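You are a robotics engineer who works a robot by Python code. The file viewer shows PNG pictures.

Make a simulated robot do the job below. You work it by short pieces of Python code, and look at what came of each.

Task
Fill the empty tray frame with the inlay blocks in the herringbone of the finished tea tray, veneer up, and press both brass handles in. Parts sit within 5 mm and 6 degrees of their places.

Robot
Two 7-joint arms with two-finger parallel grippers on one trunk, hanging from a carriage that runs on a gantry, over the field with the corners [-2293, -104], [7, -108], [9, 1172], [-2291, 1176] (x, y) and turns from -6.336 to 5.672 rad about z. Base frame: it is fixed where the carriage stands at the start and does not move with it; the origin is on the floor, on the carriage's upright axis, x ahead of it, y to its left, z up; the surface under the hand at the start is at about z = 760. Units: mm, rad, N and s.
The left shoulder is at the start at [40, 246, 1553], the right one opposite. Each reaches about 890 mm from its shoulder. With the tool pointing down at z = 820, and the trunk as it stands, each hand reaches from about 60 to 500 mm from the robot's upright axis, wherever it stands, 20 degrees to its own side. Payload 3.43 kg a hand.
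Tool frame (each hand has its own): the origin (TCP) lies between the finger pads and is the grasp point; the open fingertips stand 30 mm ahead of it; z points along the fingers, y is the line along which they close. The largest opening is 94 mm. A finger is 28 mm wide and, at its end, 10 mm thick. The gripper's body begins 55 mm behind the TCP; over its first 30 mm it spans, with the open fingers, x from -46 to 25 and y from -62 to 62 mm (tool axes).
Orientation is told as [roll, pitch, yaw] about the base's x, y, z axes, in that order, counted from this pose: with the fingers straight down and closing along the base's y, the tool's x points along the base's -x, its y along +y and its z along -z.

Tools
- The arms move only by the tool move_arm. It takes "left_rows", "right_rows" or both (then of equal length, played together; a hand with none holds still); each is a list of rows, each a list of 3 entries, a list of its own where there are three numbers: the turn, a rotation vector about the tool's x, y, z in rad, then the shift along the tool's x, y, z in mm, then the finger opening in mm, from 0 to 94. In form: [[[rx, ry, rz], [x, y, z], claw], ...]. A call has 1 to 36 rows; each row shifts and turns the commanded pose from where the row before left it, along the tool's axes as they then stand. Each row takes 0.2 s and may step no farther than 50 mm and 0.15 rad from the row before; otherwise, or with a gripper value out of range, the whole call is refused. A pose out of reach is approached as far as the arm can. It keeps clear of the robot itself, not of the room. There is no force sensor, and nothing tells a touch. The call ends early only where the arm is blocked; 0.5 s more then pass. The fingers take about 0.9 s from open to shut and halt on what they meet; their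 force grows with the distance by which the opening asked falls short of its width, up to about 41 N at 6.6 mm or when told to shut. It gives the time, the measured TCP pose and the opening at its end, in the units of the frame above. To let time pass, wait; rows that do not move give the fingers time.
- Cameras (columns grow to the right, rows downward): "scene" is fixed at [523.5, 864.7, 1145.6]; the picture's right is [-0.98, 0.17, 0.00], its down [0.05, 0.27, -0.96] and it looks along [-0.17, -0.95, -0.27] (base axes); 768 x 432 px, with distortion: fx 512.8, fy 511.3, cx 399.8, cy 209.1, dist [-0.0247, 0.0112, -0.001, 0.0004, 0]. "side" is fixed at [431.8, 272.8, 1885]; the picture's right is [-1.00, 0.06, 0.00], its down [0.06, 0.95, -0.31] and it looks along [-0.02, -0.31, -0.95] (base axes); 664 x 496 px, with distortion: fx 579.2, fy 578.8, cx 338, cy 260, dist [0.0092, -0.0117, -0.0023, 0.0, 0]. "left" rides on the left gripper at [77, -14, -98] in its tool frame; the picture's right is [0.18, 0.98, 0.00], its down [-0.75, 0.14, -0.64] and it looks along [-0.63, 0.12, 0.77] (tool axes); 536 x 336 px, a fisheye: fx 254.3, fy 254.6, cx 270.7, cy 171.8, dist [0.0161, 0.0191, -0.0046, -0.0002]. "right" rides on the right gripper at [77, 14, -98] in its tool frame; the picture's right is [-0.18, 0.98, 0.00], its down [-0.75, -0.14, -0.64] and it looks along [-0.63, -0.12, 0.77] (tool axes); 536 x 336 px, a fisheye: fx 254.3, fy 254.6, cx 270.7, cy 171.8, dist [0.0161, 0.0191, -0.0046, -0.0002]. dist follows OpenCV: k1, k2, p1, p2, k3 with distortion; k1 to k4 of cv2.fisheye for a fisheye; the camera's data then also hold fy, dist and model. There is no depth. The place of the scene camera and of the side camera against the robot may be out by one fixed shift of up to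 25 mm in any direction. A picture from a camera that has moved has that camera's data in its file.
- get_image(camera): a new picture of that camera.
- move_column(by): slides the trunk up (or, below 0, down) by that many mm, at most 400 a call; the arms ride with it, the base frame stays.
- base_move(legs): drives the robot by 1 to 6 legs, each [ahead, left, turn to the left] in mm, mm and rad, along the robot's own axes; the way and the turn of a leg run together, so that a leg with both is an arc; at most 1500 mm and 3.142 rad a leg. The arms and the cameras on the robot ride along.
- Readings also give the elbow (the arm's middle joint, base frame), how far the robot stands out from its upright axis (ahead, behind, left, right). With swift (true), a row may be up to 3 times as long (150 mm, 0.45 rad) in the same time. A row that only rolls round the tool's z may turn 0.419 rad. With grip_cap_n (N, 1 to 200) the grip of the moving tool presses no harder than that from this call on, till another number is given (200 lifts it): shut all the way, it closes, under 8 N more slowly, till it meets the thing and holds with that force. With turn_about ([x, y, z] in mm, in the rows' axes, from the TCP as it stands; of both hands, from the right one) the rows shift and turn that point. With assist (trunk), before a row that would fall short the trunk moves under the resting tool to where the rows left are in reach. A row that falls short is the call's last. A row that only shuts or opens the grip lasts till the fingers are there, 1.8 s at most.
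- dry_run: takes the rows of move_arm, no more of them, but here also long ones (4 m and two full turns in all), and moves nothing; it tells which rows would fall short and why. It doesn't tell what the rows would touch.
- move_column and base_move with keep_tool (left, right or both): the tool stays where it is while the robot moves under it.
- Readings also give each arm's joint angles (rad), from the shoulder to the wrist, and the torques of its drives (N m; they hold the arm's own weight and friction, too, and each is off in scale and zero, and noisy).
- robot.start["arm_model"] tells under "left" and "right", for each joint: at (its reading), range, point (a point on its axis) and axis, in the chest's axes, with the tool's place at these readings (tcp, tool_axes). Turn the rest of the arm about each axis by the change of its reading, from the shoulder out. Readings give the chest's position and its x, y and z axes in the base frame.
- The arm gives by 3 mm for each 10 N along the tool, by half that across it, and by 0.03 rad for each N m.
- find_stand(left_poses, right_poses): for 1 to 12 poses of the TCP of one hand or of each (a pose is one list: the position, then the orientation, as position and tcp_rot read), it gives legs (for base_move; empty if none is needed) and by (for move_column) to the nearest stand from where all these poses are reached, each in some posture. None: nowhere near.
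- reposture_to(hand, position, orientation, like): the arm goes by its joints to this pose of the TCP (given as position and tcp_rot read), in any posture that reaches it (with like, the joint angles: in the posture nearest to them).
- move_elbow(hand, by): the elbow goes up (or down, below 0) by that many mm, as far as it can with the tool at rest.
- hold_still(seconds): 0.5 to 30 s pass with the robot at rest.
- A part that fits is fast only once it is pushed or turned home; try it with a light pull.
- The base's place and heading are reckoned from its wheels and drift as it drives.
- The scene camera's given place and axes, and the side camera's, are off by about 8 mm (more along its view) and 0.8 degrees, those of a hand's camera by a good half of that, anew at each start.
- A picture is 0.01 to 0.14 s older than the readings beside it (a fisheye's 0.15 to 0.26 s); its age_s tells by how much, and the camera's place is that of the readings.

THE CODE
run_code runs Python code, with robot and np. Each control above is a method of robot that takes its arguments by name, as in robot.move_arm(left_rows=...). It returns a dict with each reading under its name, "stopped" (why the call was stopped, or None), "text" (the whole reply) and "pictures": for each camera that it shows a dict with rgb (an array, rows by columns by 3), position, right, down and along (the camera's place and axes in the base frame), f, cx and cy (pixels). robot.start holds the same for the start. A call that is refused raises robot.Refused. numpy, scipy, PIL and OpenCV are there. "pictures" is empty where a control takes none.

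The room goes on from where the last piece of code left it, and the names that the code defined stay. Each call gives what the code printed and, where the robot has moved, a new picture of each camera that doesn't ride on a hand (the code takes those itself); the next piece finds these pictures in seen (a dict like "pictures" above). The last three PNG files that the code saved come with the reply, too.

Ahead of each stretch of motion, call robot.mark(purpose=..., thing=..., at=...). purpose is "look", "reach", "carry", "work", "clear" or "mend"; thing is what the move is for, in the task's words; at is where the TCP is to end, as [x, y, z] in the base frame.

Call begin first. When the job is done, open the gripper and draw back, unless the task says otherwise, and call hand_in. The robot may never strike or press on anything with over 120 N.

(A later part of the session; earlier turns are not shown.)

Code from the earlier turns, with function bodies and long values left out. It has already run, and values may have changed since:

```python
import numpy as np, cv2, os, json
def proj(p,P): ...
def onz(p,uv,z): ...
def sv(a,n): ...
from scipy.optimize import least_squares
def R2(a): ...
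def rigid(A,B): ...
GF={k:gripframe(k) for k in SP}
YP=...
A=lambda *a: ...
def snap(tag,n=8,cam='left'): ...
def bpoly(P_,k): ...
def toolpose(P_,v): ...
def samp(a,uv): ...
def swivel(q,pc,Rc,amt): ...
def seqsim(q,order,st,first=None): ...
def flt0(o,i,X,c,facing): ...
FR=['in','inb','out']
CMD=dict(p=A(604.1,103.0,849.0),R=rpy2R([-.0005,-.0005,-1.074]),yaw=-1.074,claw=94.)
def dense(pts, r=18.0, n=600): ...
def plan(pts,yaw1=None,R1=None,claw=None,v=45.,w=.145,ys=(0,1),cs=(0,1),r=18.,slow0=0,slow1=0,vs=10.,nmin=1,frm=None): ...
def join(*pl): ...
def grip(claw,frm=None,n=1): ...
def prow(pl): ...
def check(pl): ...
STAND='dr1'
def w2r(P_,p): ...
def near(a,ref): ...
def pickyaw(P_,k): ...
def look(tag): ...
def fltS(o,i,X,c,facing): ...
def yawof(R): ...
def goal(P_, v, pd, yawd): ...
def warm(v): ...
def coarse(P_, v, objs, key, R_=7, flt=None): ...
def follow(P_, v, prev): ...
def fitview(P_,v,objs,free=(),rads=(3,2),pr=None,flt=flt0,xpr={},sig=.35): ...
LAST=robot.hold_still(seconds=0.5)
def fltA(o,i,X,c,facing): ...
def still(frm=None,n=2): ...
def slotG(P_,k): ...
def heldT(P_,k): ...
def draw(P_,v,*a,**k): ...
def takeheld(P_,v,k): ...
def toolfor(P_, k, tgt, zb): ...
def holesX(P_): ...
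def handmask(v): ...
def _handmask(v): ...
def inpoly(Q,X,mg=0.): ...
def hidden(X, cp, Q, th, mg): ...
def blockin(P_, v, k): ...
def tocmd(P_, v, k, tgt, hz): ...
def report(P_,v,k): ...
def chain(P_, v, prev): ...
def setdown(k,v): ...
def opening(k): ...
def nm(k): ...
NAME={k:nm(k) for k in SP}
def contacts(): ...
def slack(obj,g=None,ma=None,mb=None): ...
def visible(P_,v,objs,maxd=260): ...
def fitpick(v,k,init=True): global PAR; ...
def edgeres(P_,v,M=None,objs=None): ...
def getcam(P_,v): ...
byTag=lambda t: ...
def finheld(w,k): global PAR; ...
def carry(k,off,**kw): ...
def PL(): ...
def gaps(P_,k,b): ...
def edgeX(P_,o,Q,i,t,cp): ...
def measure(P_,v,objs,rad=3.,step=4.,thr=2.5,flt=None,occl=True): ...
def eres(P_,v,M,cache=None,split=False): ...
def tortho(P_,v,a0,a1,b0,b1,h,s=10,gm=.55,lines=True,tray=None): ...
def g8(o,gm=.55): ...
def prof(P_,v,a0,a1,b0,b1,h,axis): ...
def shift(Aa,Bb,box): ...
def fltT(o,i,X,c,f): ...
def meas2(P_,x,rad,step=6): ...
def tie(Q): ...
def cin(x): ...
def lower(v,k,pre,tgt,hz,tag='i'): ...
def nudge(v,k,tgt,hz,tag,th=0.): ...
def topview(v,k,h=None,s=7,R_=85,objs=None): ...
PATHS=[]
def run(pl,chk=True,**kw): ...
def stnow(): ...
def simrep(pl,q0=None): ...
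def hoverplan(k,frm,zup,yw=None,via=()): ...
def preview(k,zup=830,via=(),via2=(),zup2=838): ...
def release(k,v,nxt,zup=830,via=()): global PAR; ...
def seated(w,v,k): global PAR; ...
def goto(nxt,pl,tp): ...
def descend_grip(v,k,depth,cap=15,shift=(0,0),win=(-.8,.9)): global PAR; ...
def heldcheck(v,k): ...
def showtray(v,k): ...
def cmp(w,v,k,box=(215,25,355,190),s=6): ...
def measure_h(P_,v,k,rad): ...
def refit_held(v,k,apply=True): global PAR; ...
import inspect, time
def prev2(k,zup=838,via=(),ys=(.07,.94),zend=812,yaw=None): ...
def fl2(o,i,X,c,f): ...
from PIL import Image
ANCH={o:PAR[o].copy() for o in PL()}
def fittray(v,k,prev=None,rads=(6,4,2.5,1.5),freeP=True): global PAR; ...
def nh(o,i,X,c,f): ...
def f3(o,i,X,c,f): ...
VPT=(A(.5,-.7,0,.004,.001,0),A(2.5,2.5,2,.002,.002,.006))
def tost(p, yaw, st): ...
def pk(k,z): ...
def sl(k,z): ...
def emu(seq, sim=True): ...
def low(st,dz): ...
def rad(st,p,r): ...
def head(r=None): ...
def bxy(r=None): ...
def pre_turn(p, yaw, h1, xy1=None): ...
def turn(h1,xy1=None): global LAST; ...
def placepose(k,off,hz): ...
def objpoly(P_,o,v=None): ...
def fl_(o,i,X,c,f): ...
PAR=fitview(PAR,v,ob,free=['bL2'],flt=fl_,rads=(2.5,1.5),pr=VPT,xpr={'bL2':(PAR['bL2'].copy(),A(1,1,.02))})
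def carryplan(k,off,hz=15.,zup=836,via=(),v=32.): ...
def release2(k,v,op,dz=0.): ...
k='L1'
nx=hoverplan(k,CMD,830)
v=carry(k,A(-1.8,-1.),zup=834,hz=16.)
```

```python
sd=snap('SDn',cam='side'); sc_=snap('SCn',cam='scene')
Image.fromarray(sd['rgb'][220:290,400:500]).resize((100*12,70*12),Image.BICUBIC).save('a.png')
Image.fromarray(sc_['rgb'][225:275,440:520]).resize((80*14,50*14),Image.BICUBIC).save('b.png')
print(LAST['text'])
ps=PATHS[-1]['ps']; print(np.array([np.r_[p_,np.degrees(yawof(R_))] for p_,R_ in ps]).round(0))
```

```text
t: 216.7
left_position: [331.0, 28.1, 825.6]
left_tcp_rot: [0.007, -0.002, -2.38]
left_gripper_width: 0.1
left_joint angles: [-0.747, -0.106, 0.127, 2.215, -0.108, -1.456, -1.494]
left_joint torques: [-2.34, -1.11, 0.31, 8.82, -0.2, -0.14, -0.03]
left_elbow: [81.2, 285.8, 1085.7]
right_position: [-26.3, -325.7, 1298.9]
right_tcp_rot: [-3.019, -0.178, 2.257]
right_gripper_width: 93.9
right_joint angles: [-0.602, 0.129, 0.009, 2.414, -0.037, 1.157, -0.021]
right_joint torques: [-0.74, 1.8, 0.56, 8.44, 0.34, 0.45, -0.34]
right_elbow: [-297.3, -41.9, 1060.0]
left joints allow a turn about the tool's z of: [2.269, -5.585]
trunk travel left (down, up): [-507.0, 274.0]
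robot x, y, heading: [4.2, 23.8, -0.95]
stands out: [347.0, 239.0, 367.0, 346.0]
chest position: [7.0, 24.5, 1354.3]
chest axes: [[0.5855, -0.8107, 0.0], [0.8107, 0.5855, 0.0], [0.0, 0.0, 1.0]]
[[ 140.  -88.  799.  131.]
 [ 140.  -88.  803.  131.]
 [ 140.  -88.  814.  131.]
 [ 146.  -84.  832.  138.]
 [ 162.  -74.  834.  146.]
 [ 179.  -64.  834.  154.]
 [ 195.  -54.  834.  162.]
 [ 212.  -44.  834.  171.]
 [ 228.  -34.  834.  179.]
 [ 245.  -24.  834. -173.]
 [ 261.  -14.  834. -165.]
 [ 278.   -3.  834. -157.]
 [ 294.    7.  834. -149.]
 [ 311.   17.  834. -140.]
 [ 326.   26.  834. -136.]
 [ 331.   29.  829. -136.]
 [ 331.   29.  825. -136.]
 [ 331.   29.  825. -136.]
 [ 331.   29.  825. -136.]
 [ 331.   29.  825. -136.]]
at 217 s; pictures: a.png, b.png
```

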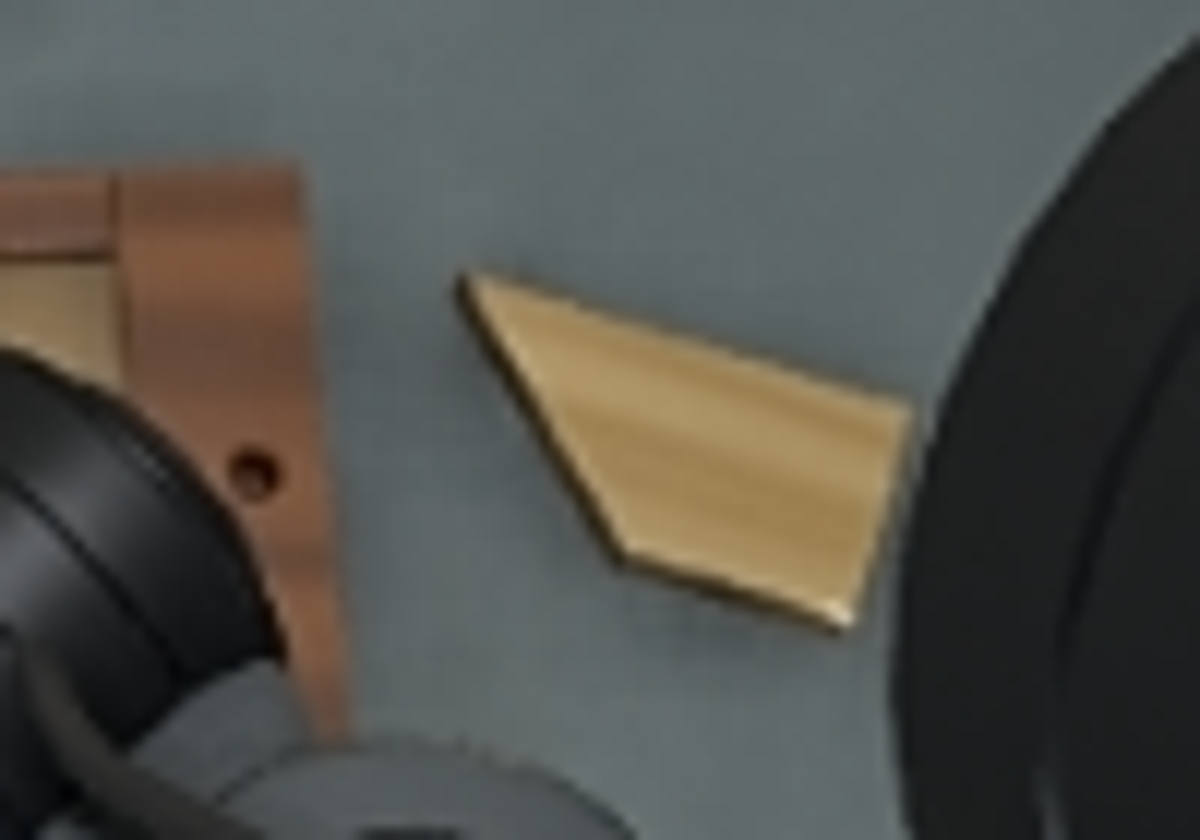

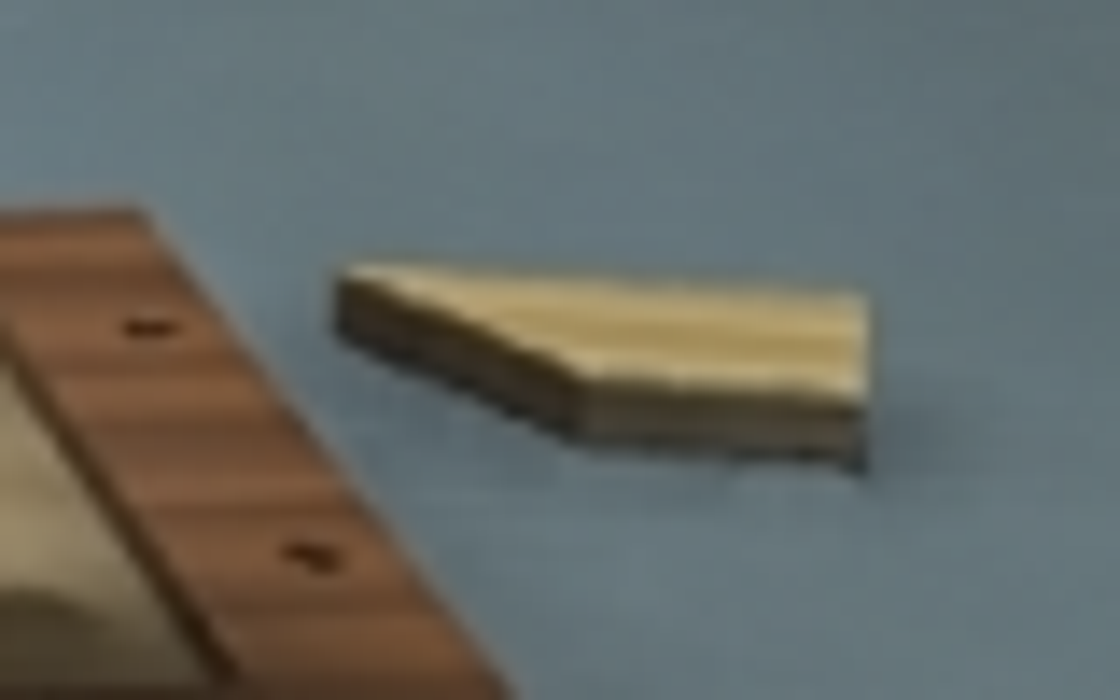

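```python
c=getcam(PAR,sd); uv=A(466,270,625,552,852,625,914,408).reshape(4,2)/12+[400,220]-.46
X=onz(c,uv,PAR['zt'][0]+12)[:,:2]; th,t_,er=rigid(bpoly(PAR,'L1'),X); print(X.round(1),np.degrees(th),t_,er)
PAR['bL1']=np.r_[t_,th]; YP['L1']=(np.degrees(th+GF['L1'][1])-180,-135); print(YP['L1'])
for o in PL(): PAR[o]=ANCH[o].copy()
tp=w2r(PAR,np.r_[PAR['bL1'][:2],PAR['zt'][0]+49]); yw=pickyaw(PAR,k)-PAR[STAND][2]
pl=plan([np.r_[CMD['p'][:2]+(tp[:2]-CMD['p'][:2])*.15,830],np.r_[tp[:2],830],tp],yw,claw=52.,cs=(0,1),ys=(0,.9),slow1=6,vs=8,r=[20,14]); pl=join(pl,still(pl['end'],3))
robot.mark(purpose='mend',thing=NAME[k],at=[float(x) for x in tp-[0,0,10]])
run(pl); v=look('L1m'); fitpick(v,k); sv(draw(PAR,v,v['objs'],v['M'],s=2.5),'b.png')
```

```text
[[ 211.  -104.5]
 [ 190.6  -53.6]
 [ 154.9  -38.7]
 [ 139.7  -75.5]] -67.53456424848835 [167.70794842 -65.45103906] 0.675405637821882
(np.float64(-202.53456424848835), -135)
rows 14 t 219.6 cmd [167.2 -65.4 810.8] -202.5 err [-0.8  0.5 -0.8] [-0.002 -0.002 -0.006] w 52.1 q [-0.368, 0.389, -0.74, 2.059, -0.403, -1.525, -1.374] chest z 1354.3
L1 seen {'bL1': (87, 0.23)} tool-cmd [1.5  1.83 1.26] rpy [0.0013 0.0013] sd z 0.19
at 220 s; pictures: scene, side, b.png
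```

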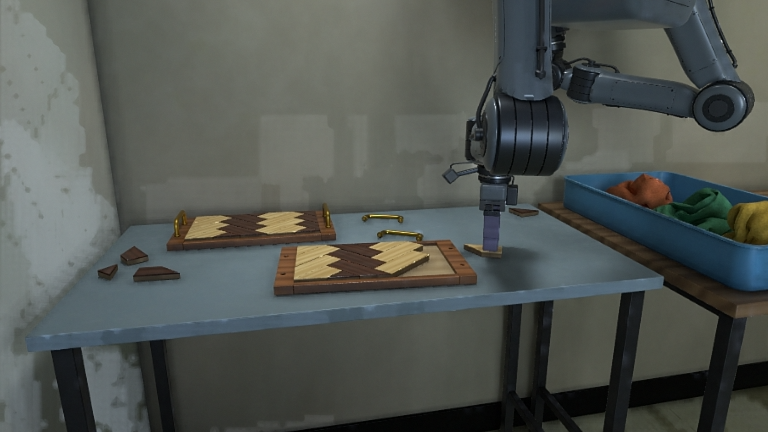

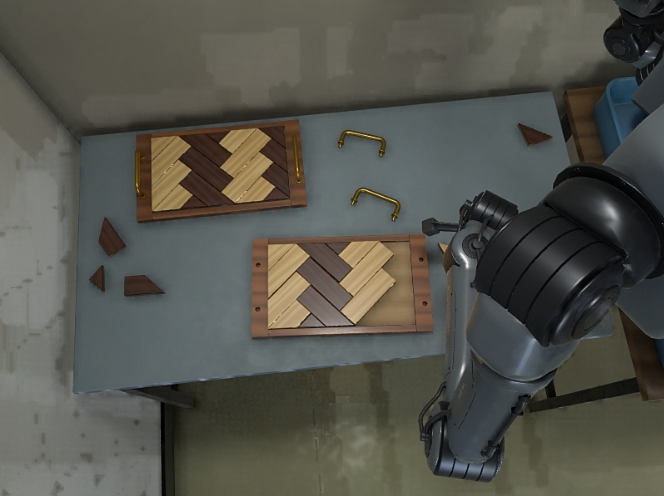

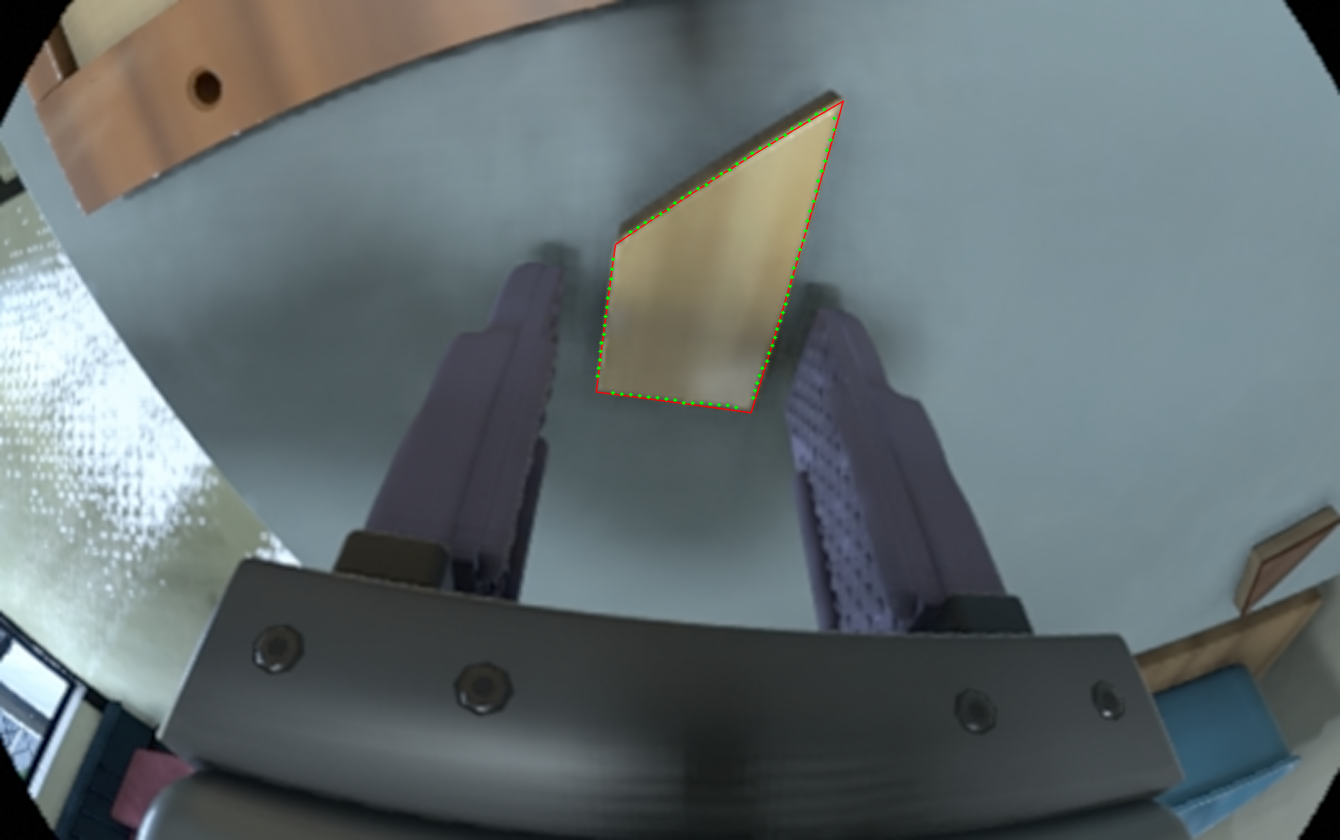

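```python
Q=fitview(PAR,v,FR+['bL1'],free=['bL1'],flt=lambda o,i,X,c,f:(np.ones(len(X),bool) if o[0]=='b' else nh(o,i,X,c,f)),rads=(5,3,1.5),pr=VPT,xpr={'bL1':(PAR['bL1'].copy(),A(3,3,.03))}); edgeres(Q,v)
print((w2r(Q,toolpose(Q,v)[0])-v['cmd']['p']).round(2),v['sd']['v'+v['tag']].round(3))
v['objs']=['bL1']
w=descend_grip(v,k,3.2,cap=25,win=(-.6,1.4))
```

```text
in [(3, 15, 's', 0.05)]
   inb [(2, 1, 's', 0.02)]
   out [(2, 7, 's', 0.0), (3, 59, 's', 0.01)]
   bL1 [(0, 27, 'F', -0.07), (1, 14, 's', 0.04), (2, 15, 's', -0.19), (3, 32, 's', -0.01)]
[ 1.31 -1.12  0.95] [0.073 0.373 0.16  0.002 0.002 0.001]
move [ -1.53  -1.88 -11.46] 0.14
rows 6 t 220.9 cmd [165.6 -67.3 799.3] -202.4 err [-0.5 -1.4 -2. ] [-0.004 -0.002  0.004] w 52.1 q [-0.335, 0.394, -0.773, 2.014, -0.393, -1.496, -1.346] chest z 1354.3
depth 4.45
rows 1 t 222.3 cmd [165.6 -67.3 799.3] -202.4 err [-0.5 -1.3 -2.1] [-0.004 -0.002  0.004] w 38.1 q [-0.335, 0.394, -0.773, 2.014, -0.393, -1.496, -1.346] chest z 1354.3
block moved [-0.779 -1.379 -0.006]
held L1 [-0.12 -0.14 25.53] depth 4.47
held [-0.113 -0.148 25.528  0.     0.     0.   ] depth 4.47
   hL1 [(0, 29, 'F', 0.0), (2, 16, 's', 0.0), (3, 17, 's', -0.02)]
at 222 s; pictures: scene, side, a.png
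```

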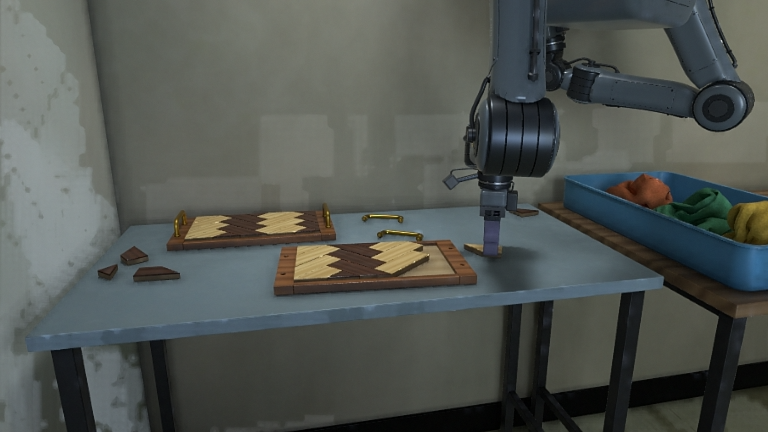

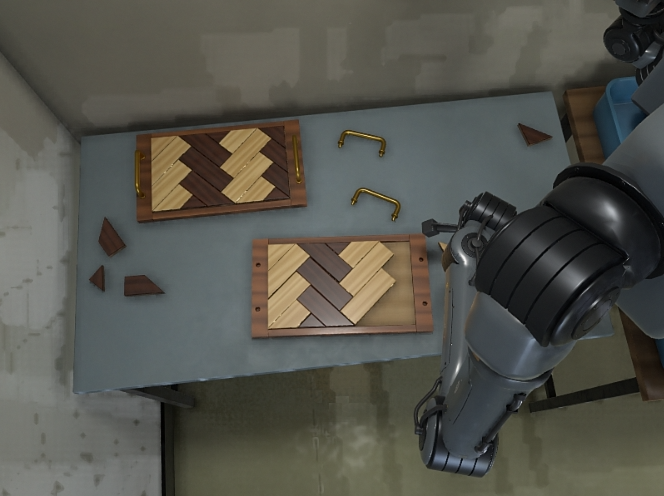

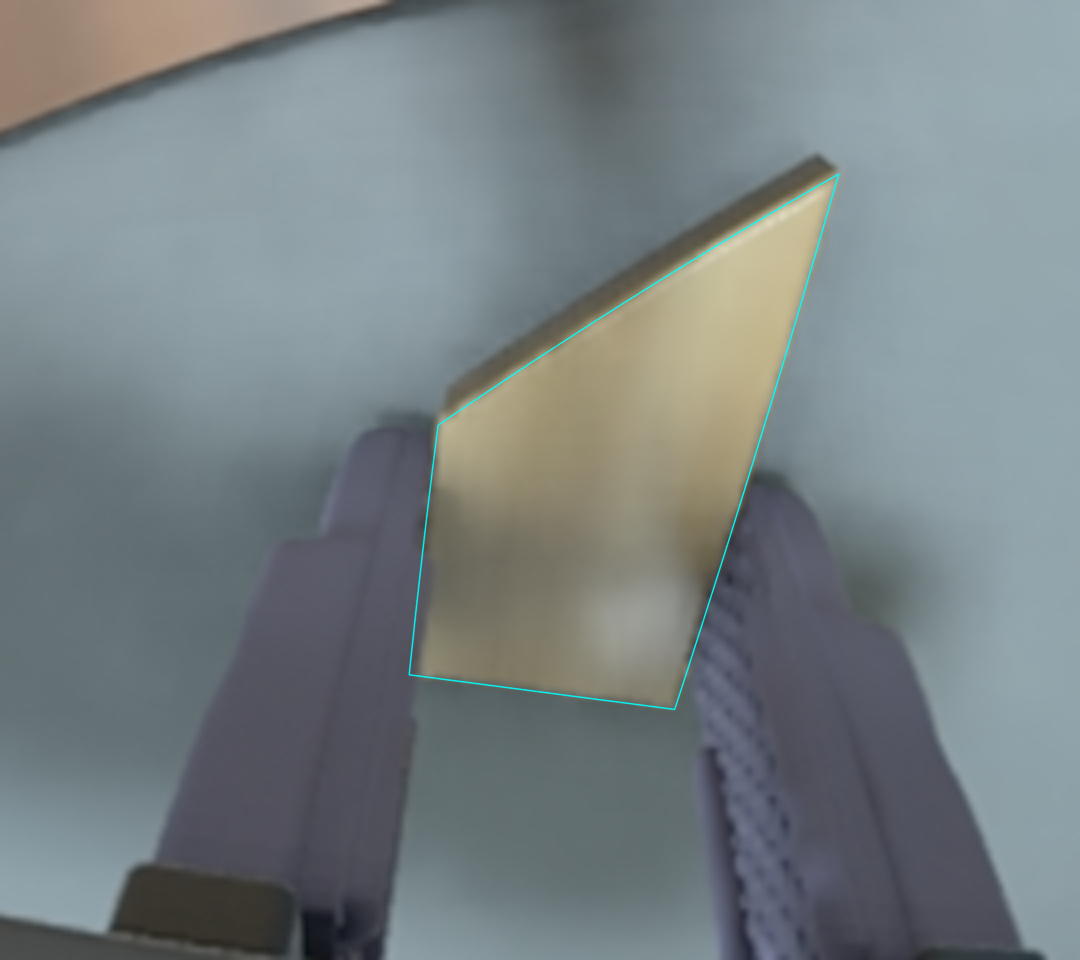

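```python
tp,yw=placepose(k,A(-1.8,-1.),16.)
robot.mark(purpose='carry',thing=NAME[k],at=[float(x) for x in tp-[0,0,11]])
pl=plan([np.r_[CMD['p'][:2],826]],v=9); run(join(pl,still(pl['end'],1)))
u=look('L1u'); heldcheck(u,k)
if LAST['left_gripper_width']>37:
    pl=plan([np.r_[CMD['p'][:2]+(tp[:2]-CMD['p'][:2])*.08,833],np.r_[tp[:2],833],tp],yw,ys=(.0,.92),slow1=5,vs=7,v=22,w=.09,r=[10,12]); run(join(pl,still(pl['end'],3)))
    v=look(k+'h2'); fittray(v,k); heldcheck(v,k); showtray(v,k)
```

```text
rows 5 t 223.6 cmd [165.6 -67.3 826. ] -202.4 err [-0.  -0.4 -1.8] [ 0.001 -0.001  0.001] w 38.1 q [-0.391, 0.365, -0.714, 2.101, -0.41, -1.573, -1.388] chest z 1354.3
   hL1 [(0, 29, 'F', 0.2), (2, 14, 's', -0.09), (3, 17, 's', -0.03)]
rows 19 t 227.5 cmd [330.1  28.3 825.1] -136.4 err [ 0.8  0.2 -1.4] [-0.005  0.001 -0.006] w 38.1 q [-0.747, -0.105, 0.12, 2.21, -0.075, -1.452, -1.527] chest z 1354.0
L1h2 sd [0.2532, 0.1217, 0.1963, 0.0014, 0.0011, 0.0015]
   in [(0, 11, 's', 0.01), (3, 19, 'F', -0.05)]
   inb [(3, 26, 's', -0.02)]
   out [(0, 37, 's', -0.13), (3, 14, 's', 0.03)]
   pL7 [(2, 6, 's', -0.06)]
   pD6 [(3, 13, 's', 3.51)]
   pD5 [(2, 14, 's', 3.34)]
   pL4 [(0, 5, 's', -0.07)]
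   pL2 [(0, 2, 's', -0.08), (1, 1, 's', -0.14), (3, 7, 'F', -0.06)]
   placed {'pL7': [0.8, -0.9, 0.0], 'pD6': [1.5, -0.98, -0.02], 'pD5': [1.5, -1.01, 0.04], 'pL4': [2.01, -0.81, 0.0], 'pL2': [2.87, -0.79, 0.25]}
L1 off slot [-0.36 -1.52] deg -0.43 h 14.3 tilt [0.004 0.003] | tool-cmd [ 1.46 -0.47 -1.7 ]
   gaps {'+b': [2.36, 2.77], 'L2': [2.77, 1.82]}
   hL1 [(0, 29, 'F', 0.48), (2, 1, 's', 0.96), (3, 17, 's', 0.05)]
at 228 s; pictures: scene, side, a.png
```

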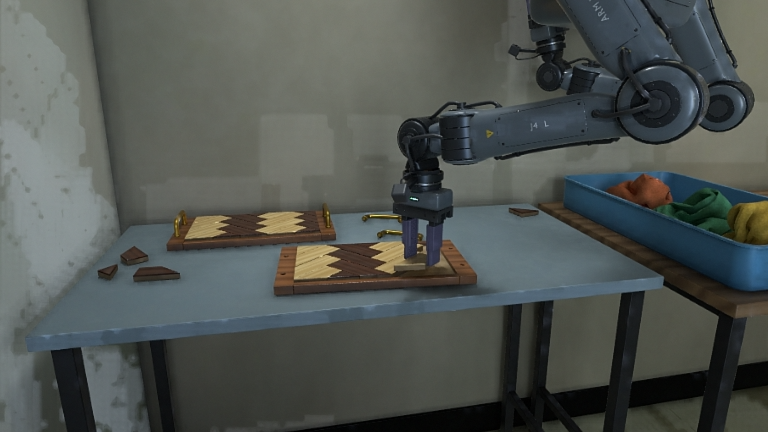

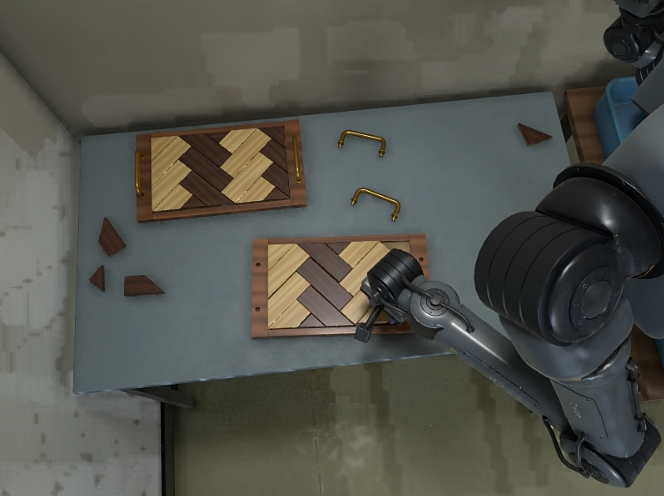

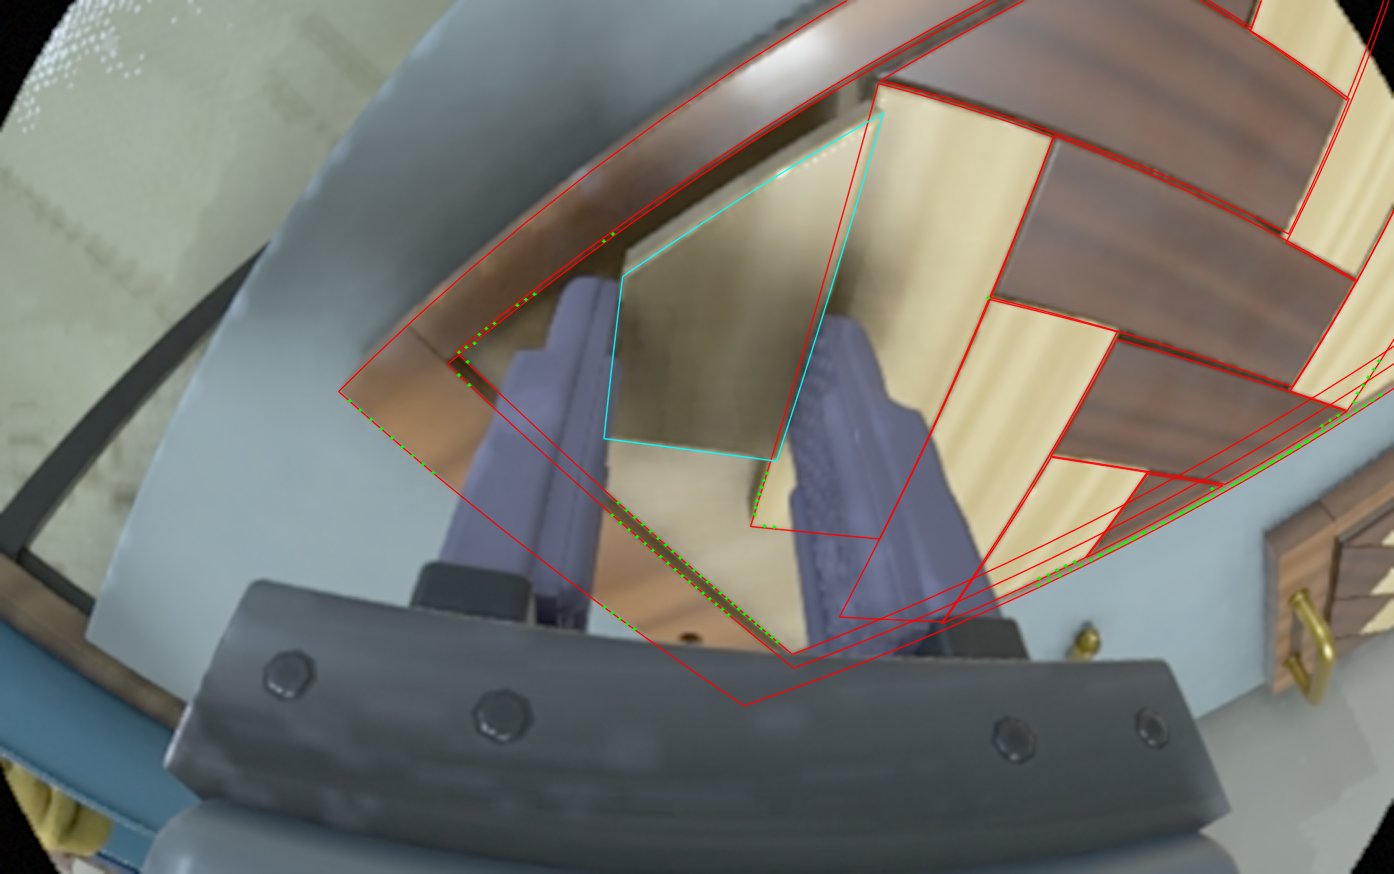

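```python
for o in ['pD6','pD5']: PAR[o]=ANCH[o].copy()
v=lower(v,k,A(-.7,-1.5),A(2.9,-.1),4.6); heldcheck(v,k); showtray(v,k)
```

```text
move [ 3.3   1.34 -9.7 ] 0.43
rows 10 t 229.6 cmd [333.4  29.6 815.4] -136.0 err [-0.7  0.2 -2.1] [-0.005  0.002 -0.007] w 38.1 q [-0.735, -0.108, 0.129, 2.178, -0.077, -1.433, -1.525] chest z 1354.0
L1i sd [0.263, 0.1311, 0.1924, 0.0015, 0.0012, 0.0017]
   in [(0, 7, 's', 0.01), (3, 17, 'F', -0.07)]
   inb [(3, 20, 's', -0.03)]
   out [(0, 32, 's', -0.32), (3, 9, 's', -0.0)]
   pL7 [(2, 4, 's', 0.06)]
   pD6 [(3, 13, 's', 2.14)]
   pD5 [(2, 15, 's', 2.01)]
   pL4 [(0, 4, 's', -0.03)]
   pL2 [(0, 3, 's', -0.1), (3, 11, 'F', -0.04)]
   placed {'pL7': [0.85, -0.95, 0.04], 'pD6': [1.5, -1.3, -0.17], 'pD5': [1.5, -1.49, 0.0], 'pL4': [2.01, -0.74, -0.0], 'pL2': [2.83, -0.72, 0.05]}
L1 off slot [ 1.69 -1.13] deg 0.1 h 4.71 tilt [0.0031 0.004 ] | tool-cmd [ 0.2  -1.44 -1.58]
   gaps {'+b': [1.89, 1.98], 'L2': [1.23, 1.3]}
   hL1 [(0, 29, 'F', 0.31), (2, 1, 's', 1.5), (3, 17, 's', -0.1)]
at 230 s; pictures: scene, side, a.png
```

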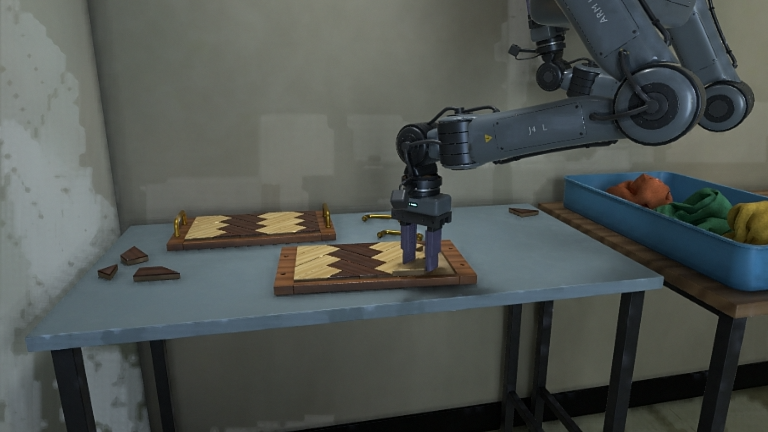

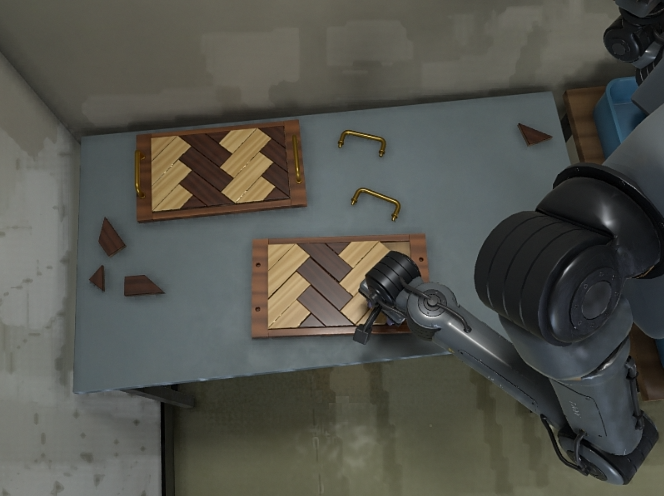

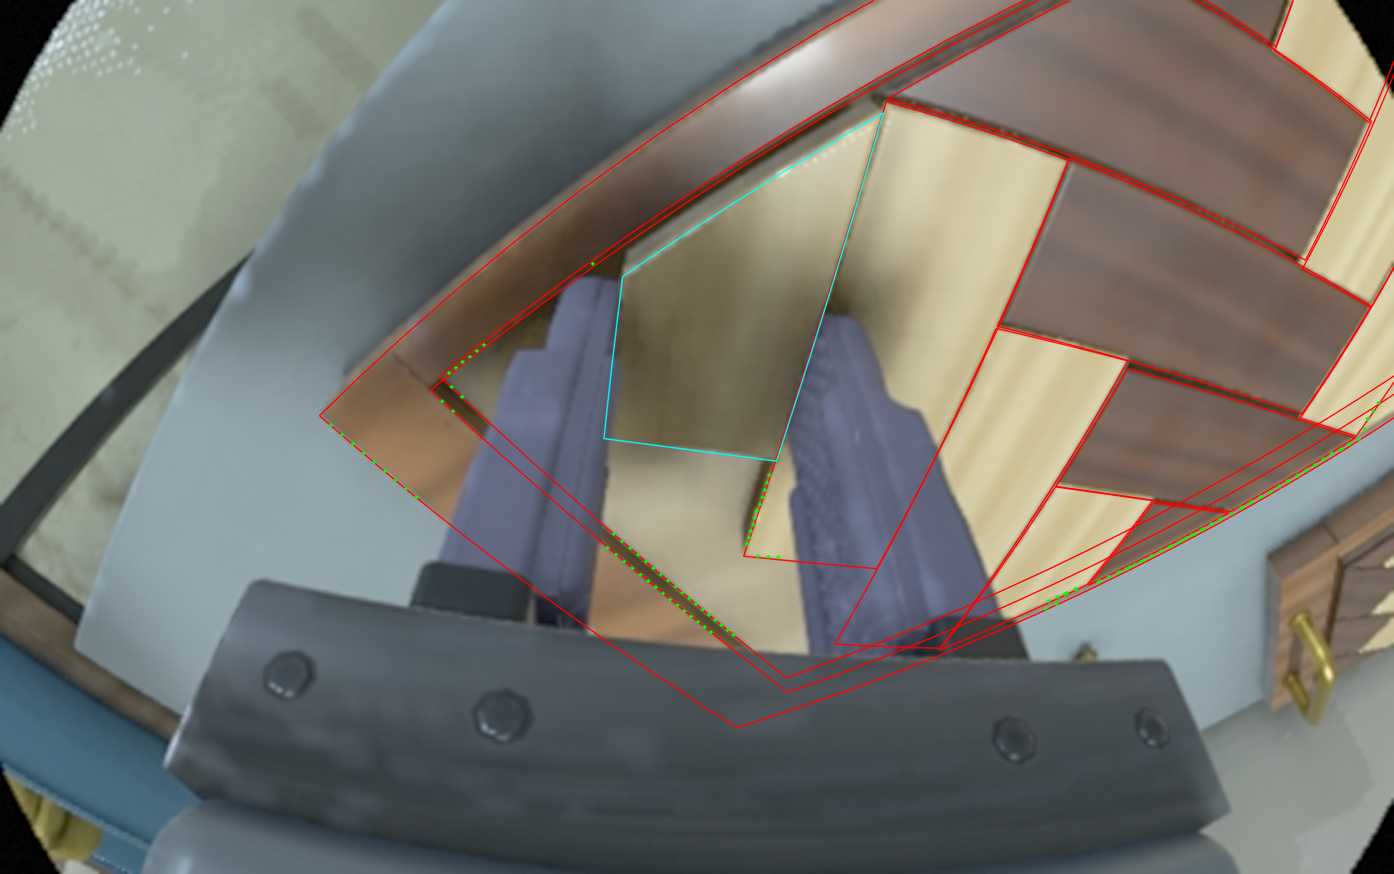

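```python
v=nudge(v,k,A(3.0,.1),5.0,'j'); heldcheck(v,k)
for o in ['pD6','pD5']: PAR[o]=ANCH[o].copy()
b,h,_=blockin(PAR,v,k)
if 4<h<6 and b[0]-slotG(PAR,k)[0]<4: w=release2(k,v,52.)
```

```text
move [1.34 1.2  0.29] -0.1
rows 4 t 230.5 cmd [334.8  30.8 815.7] -136.1 err [ 0.2 -0.  -2.6] [-0.005  0.002 -0.005] w 38.1 q [-0.735, -0.119, 0.141, 2.178, -0.082, -1.431, -1.536] chest z 1354.0
L1j sd [0.2659, 0.1603, 0.1922, 0.0015, 0.0013, 0.0017]
   in [(0, 5, 's', 0.0), (3, 17, 'F', -0.07)]
   inb [(3, 19, 's', -0.03)]
   out [(0, 31, 's', -0.3), (3, 8, 's', -0.0)]
   pL7 [(2, 5, 's', 0.14)]
   pD6 [(3, 13, 's', 1.96)]
   pD5 [(2, 15, 's', 1.95)]
   pL4 [(0, 4, 's', -0.04)]
   pL2 [(0, 3, 's', -0.05), (1, 1, 's', -0.21), (3, 12, 'F', -0.03)]
   placed {'pL7': [0.9, -1.0, 0.07], 'pD6': [1.5, -1.33, -0.18], 'pD5': [1.5, -1.52, -0.0], 'pL4': [2.01, -0.78, 0.0], 'pL2': [2.8, -0.66, 0.09]}
L1 off slot [2.97 0.75] deg 0.1 h 4.7 tilt [0.003  0.0049] | tool-cmd [ 0.18 -0.76 -1.89]
   gaps {'+b': [0.01, 0.1], 'L2': [1.62, 1.62]}
   hL1 [(0, 29, 'F', 0.34), (2, 1, 's', 1.57), (3, 17, 's', 0.06)]
rows 1 t 231.3 cmd [334.8  30.8 815.7] -136.1 err [ 0.2 -0.1 -2.7] [-0.005  0.002 -0.005] w 52.0 q [-0.735, -0.119, 0.141, 2.178, -0.082, -1.431, -1.536] chest z 1354.0
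seated L1 [3.11 0.52] -1.37 moved [ 0.141 -0.23  -0.026]
   pL1 [(0, 28, 'F', -0.02), (1, 15, 's', 0.05), (2, 7, 's', -0.2)]
   gaps {'+b': [0.29, 1.6], 'L2': [1.94, -0.08]}
at 231 s; pictures: scene, side, a.png
```

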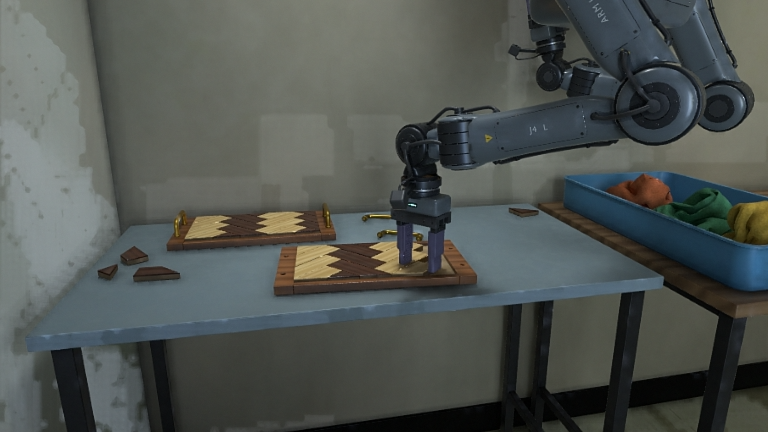

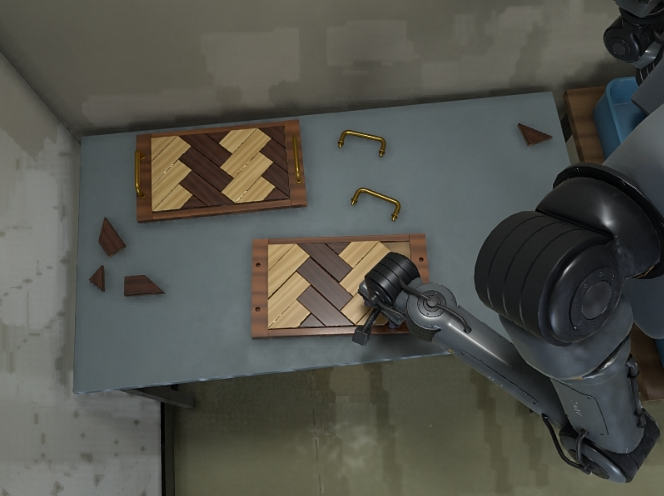

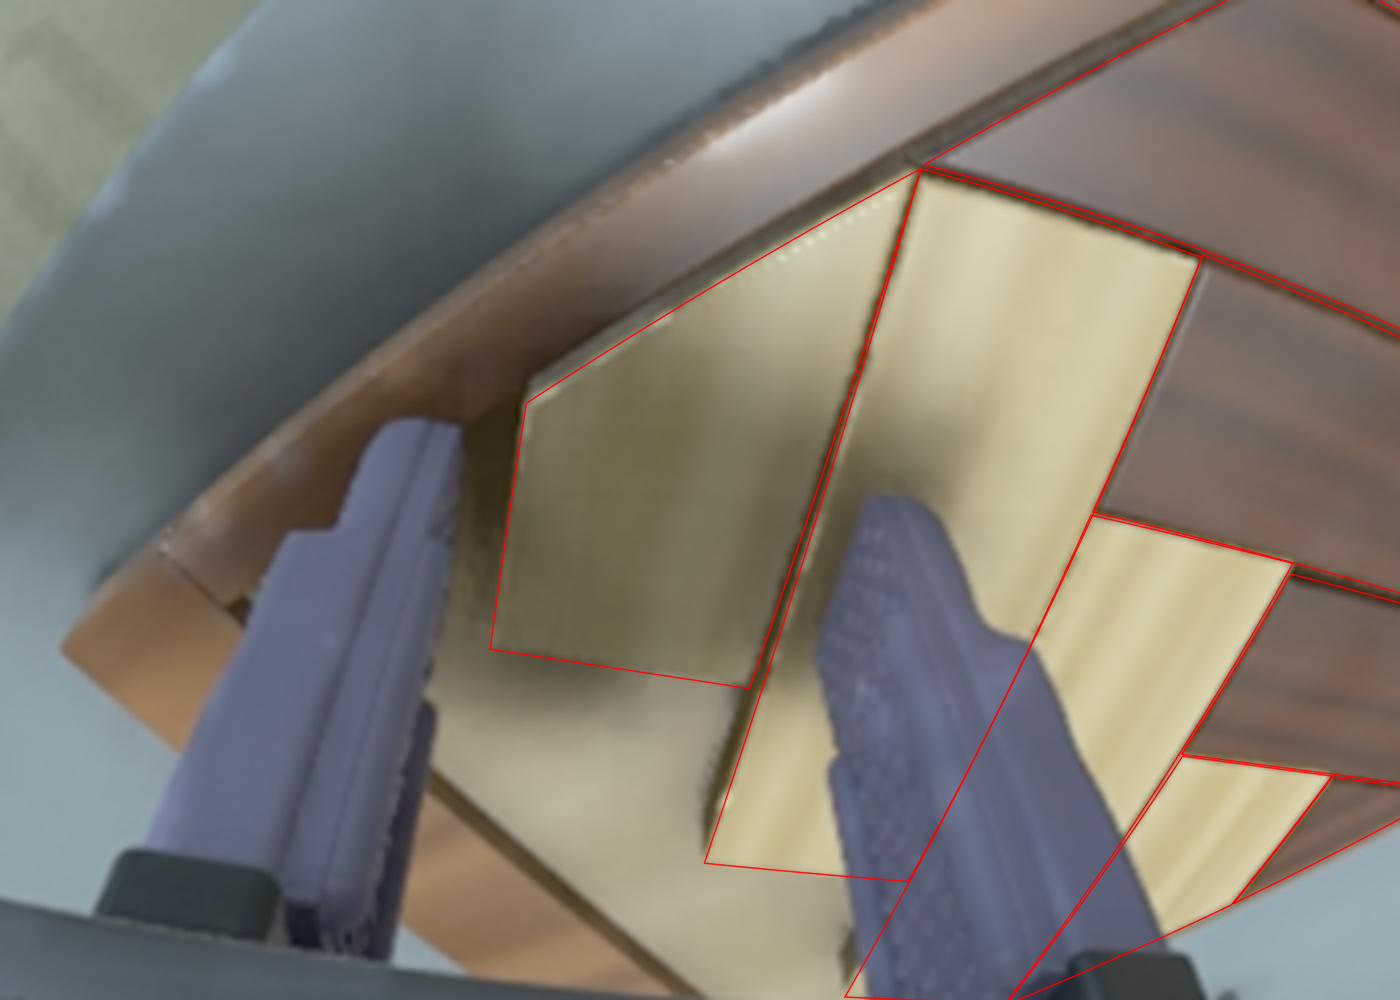

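```python
ANCH['pL1']=np.r_[slotG(PAR,'L1')+A(3.0,.6),-.007]; PAR['pL1']=ANCH['pL1'].copy()
k='D4'; YP[k]=(-210,-45)
tp=pk(k,814.); yw=pickyaw(PAR,k)-PAR[STAND][2]; p1,y1=pre_turn(tp,yw,-1.38); print(tp,p1,np.degrees([yw,y1]))
pl=plan([np.r_[CMD['p'][:2],830],np.r_[p1[:2]+(CMD['p'][:2]-p1[:2])*.2,830],p1],y1,ys=(.06,.95),slow0=3,vs=8,r=[12,40]); t=check(pl); print(t,simrep(pl))
if 'every row' in t:
    robot.mark(purpose='reach',thing=NAME[k],at=[float(x) for x in tp-[0,0,13]])
    run(pl,chk=False); turn(-1.38); time.sleep(.4)
    v=look(k+'a'); fitpick(v,k); sv(draw(PAR,v,v['objs'],v['M'],s=2.5),'b.png')
```

```text
[ -15.32387188 -330.26557712  814.        ] [ 135.59730016 -305.560538    814.        ] [-209.1233143  -184.21774365]
every row is in reach J1 -0.74 J2 -0.13 J3 -0.78..0.14 J4 1.42..2.23 J5 -0.23..-0.05 J6 -1.67 J7 -1.53..-1.18 err 0 elbow r 208 end [ 0.12 -0.13 -0.78  1.42 -0.22 -1.6  -1.26]
rows 12 t 234.2 cmd [ 135.6 -305.6  814. ] -184.2 err [-2.1  0.7  2.7] [ 0.001 -0.     0.001] w 52.0 q [0.126, -0.136, -0.784, 1.415, -0.26, -1.6, -1.215] chest z 1354.0
base [9.5, 25.9, -1.384] -1.3843 t 235.7 stopped None cmd [ -11.6 -328.1  814. ] -209.4 err [-8.3  1.   2.1] chest [6.7, 24.7, 1354.0]
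D4 seen {'bD4': (53, 0.09)} tool-cmd [-1.33  3.47  2.65] rpy [-0.0004 -0.0005] sd z 0.37
at 236 s; pictures: scene, side, b.png
```

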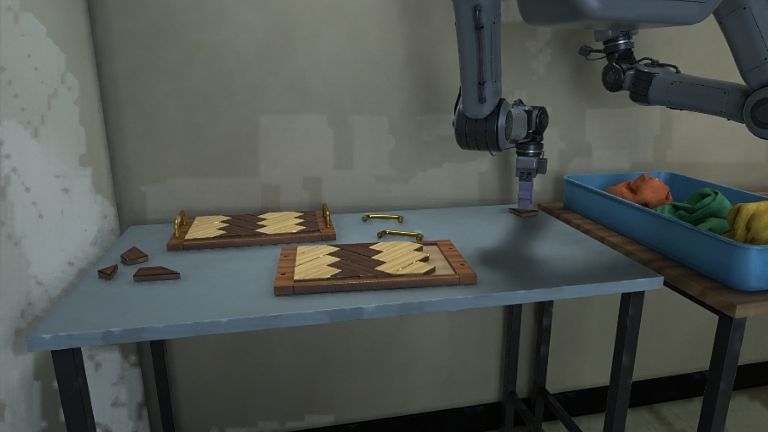

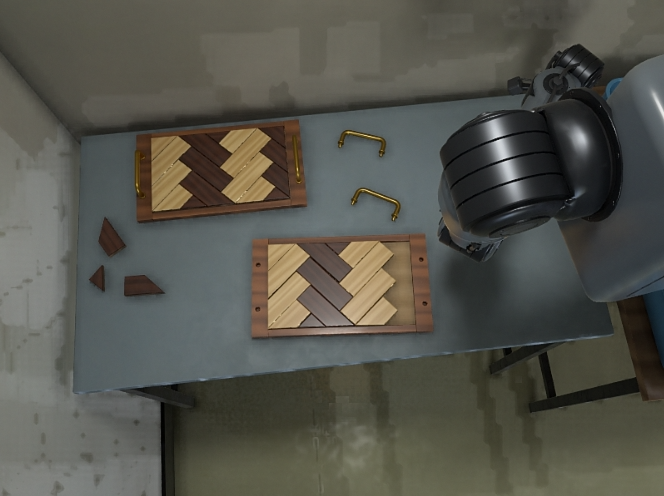

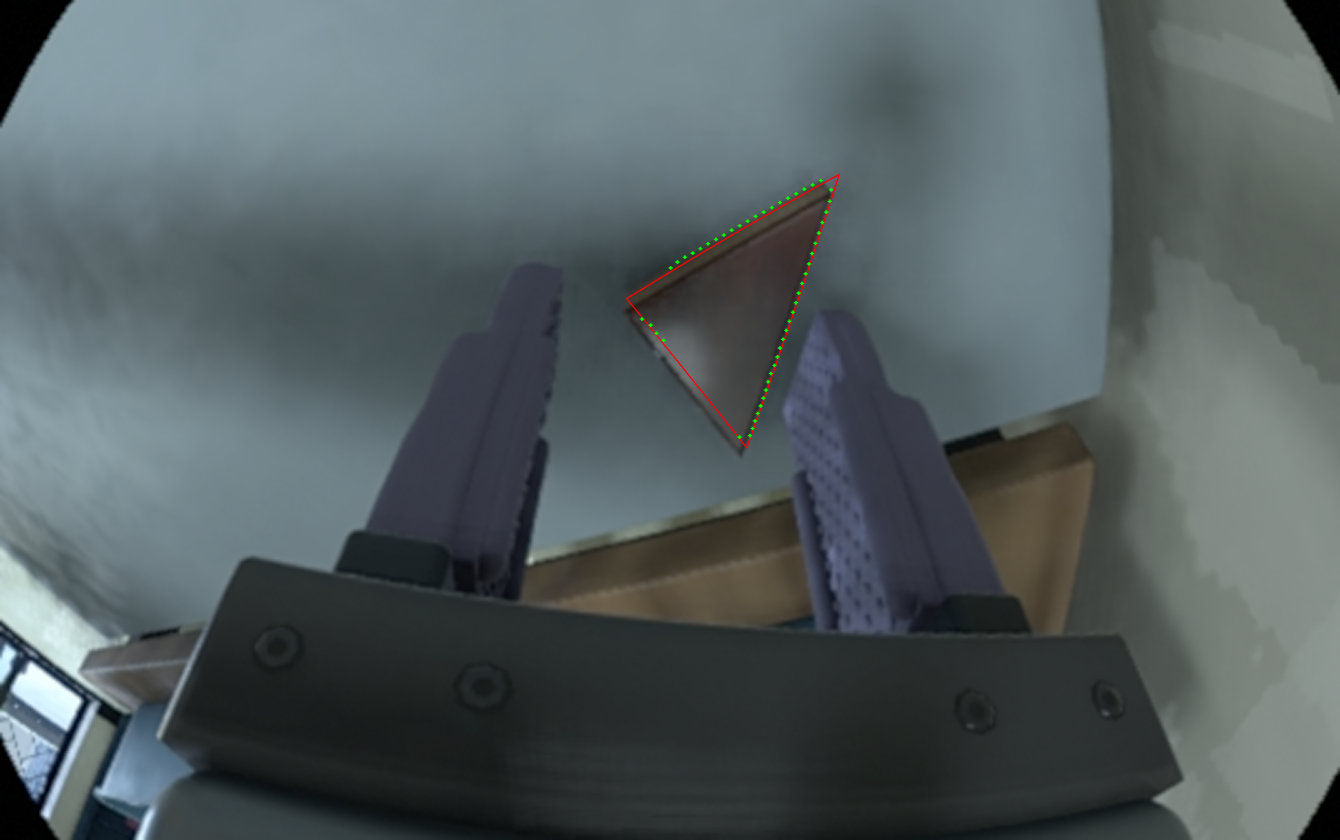

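```python
def bxy(r=None): return np.array((r or LAST)['chest position'][:2],float)
CMD['p']=CMD['p']+np.r_[A(6.7,24.7)-A(9.5,25.9)+R2(-.4388)@(A(4.2,23.8)-A(7,24.6)),0]; v['cmd']=dict(CMD); print(CMD['p'],np.array(LAST['left_position'])-CMD['p'])
def manual(v,k,uv,s=2.5):
    # move the view so that the block's top corners fall on the clicked pixels
    global PAR
    key='v'+v['tag']; uv=np.array(uv,float).reshape(-1,2)/s-.5+.5/s
    def f(x):
        Q=dict(PAR); Q[key]=x; return np.r_[(proj(getcam(Q,v),objpoly(Q,'b'+k))-uv).ravel(),x/A(10,10,1.5,.003,.003,.02)]
    PAR[key]=least_squares(f,np.zeros(6)).x; print(PAR[key].round(3),f(PAR[key])[:len(uv)*2].round(1))
print((proj(getcam(PAR,v),objpoly(PAR,'bD4'))*2.5).round(0))
```

```text
[ -17.22937195 -328.81246081  814.        ] [-2.67062805  1.71246081  2.1       ]
[[838. 173.]
 [626. 297.]
 [746. 447.]]
at 236 s; pictures: none, as the robot has not moved
```

```python
manual(v,k,[833,187,625,313,741,457])
key='v'+v['tag']; m=PAR[key].copy()
PAR=fitview(PAR,v,['bD4'],flt=None,rads=(2,1.5),pr=(m,A(1.5,1.5,1.5,.002,.002,.01))); edgeres(PAR,v); print(v['sd'][key].round(3),(w2r(PAR,toolpose(PAR,v)[0])-v['cmd']['p']).round(2))
sv(draw(PAR,v,['bD4'],v['M'],s=7,box=(215,50,375,200),gm=.7),'a.png')
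```

```text
[ 8.695  1.495  0.151 -0.    -0.     0.003] [ 0.1  0.5 -0.8 -0.5  0.8  0. ]
   bD4 [(0, 24, 'F', 0.0), (1, 17, 's', 0.04), (2, 28, 's', 0.01)]
[0.143 0.113 0.25  0.002 0.002 0.002] [8.06 1.75 1.77]
at 236 s; pictures: a.png
```

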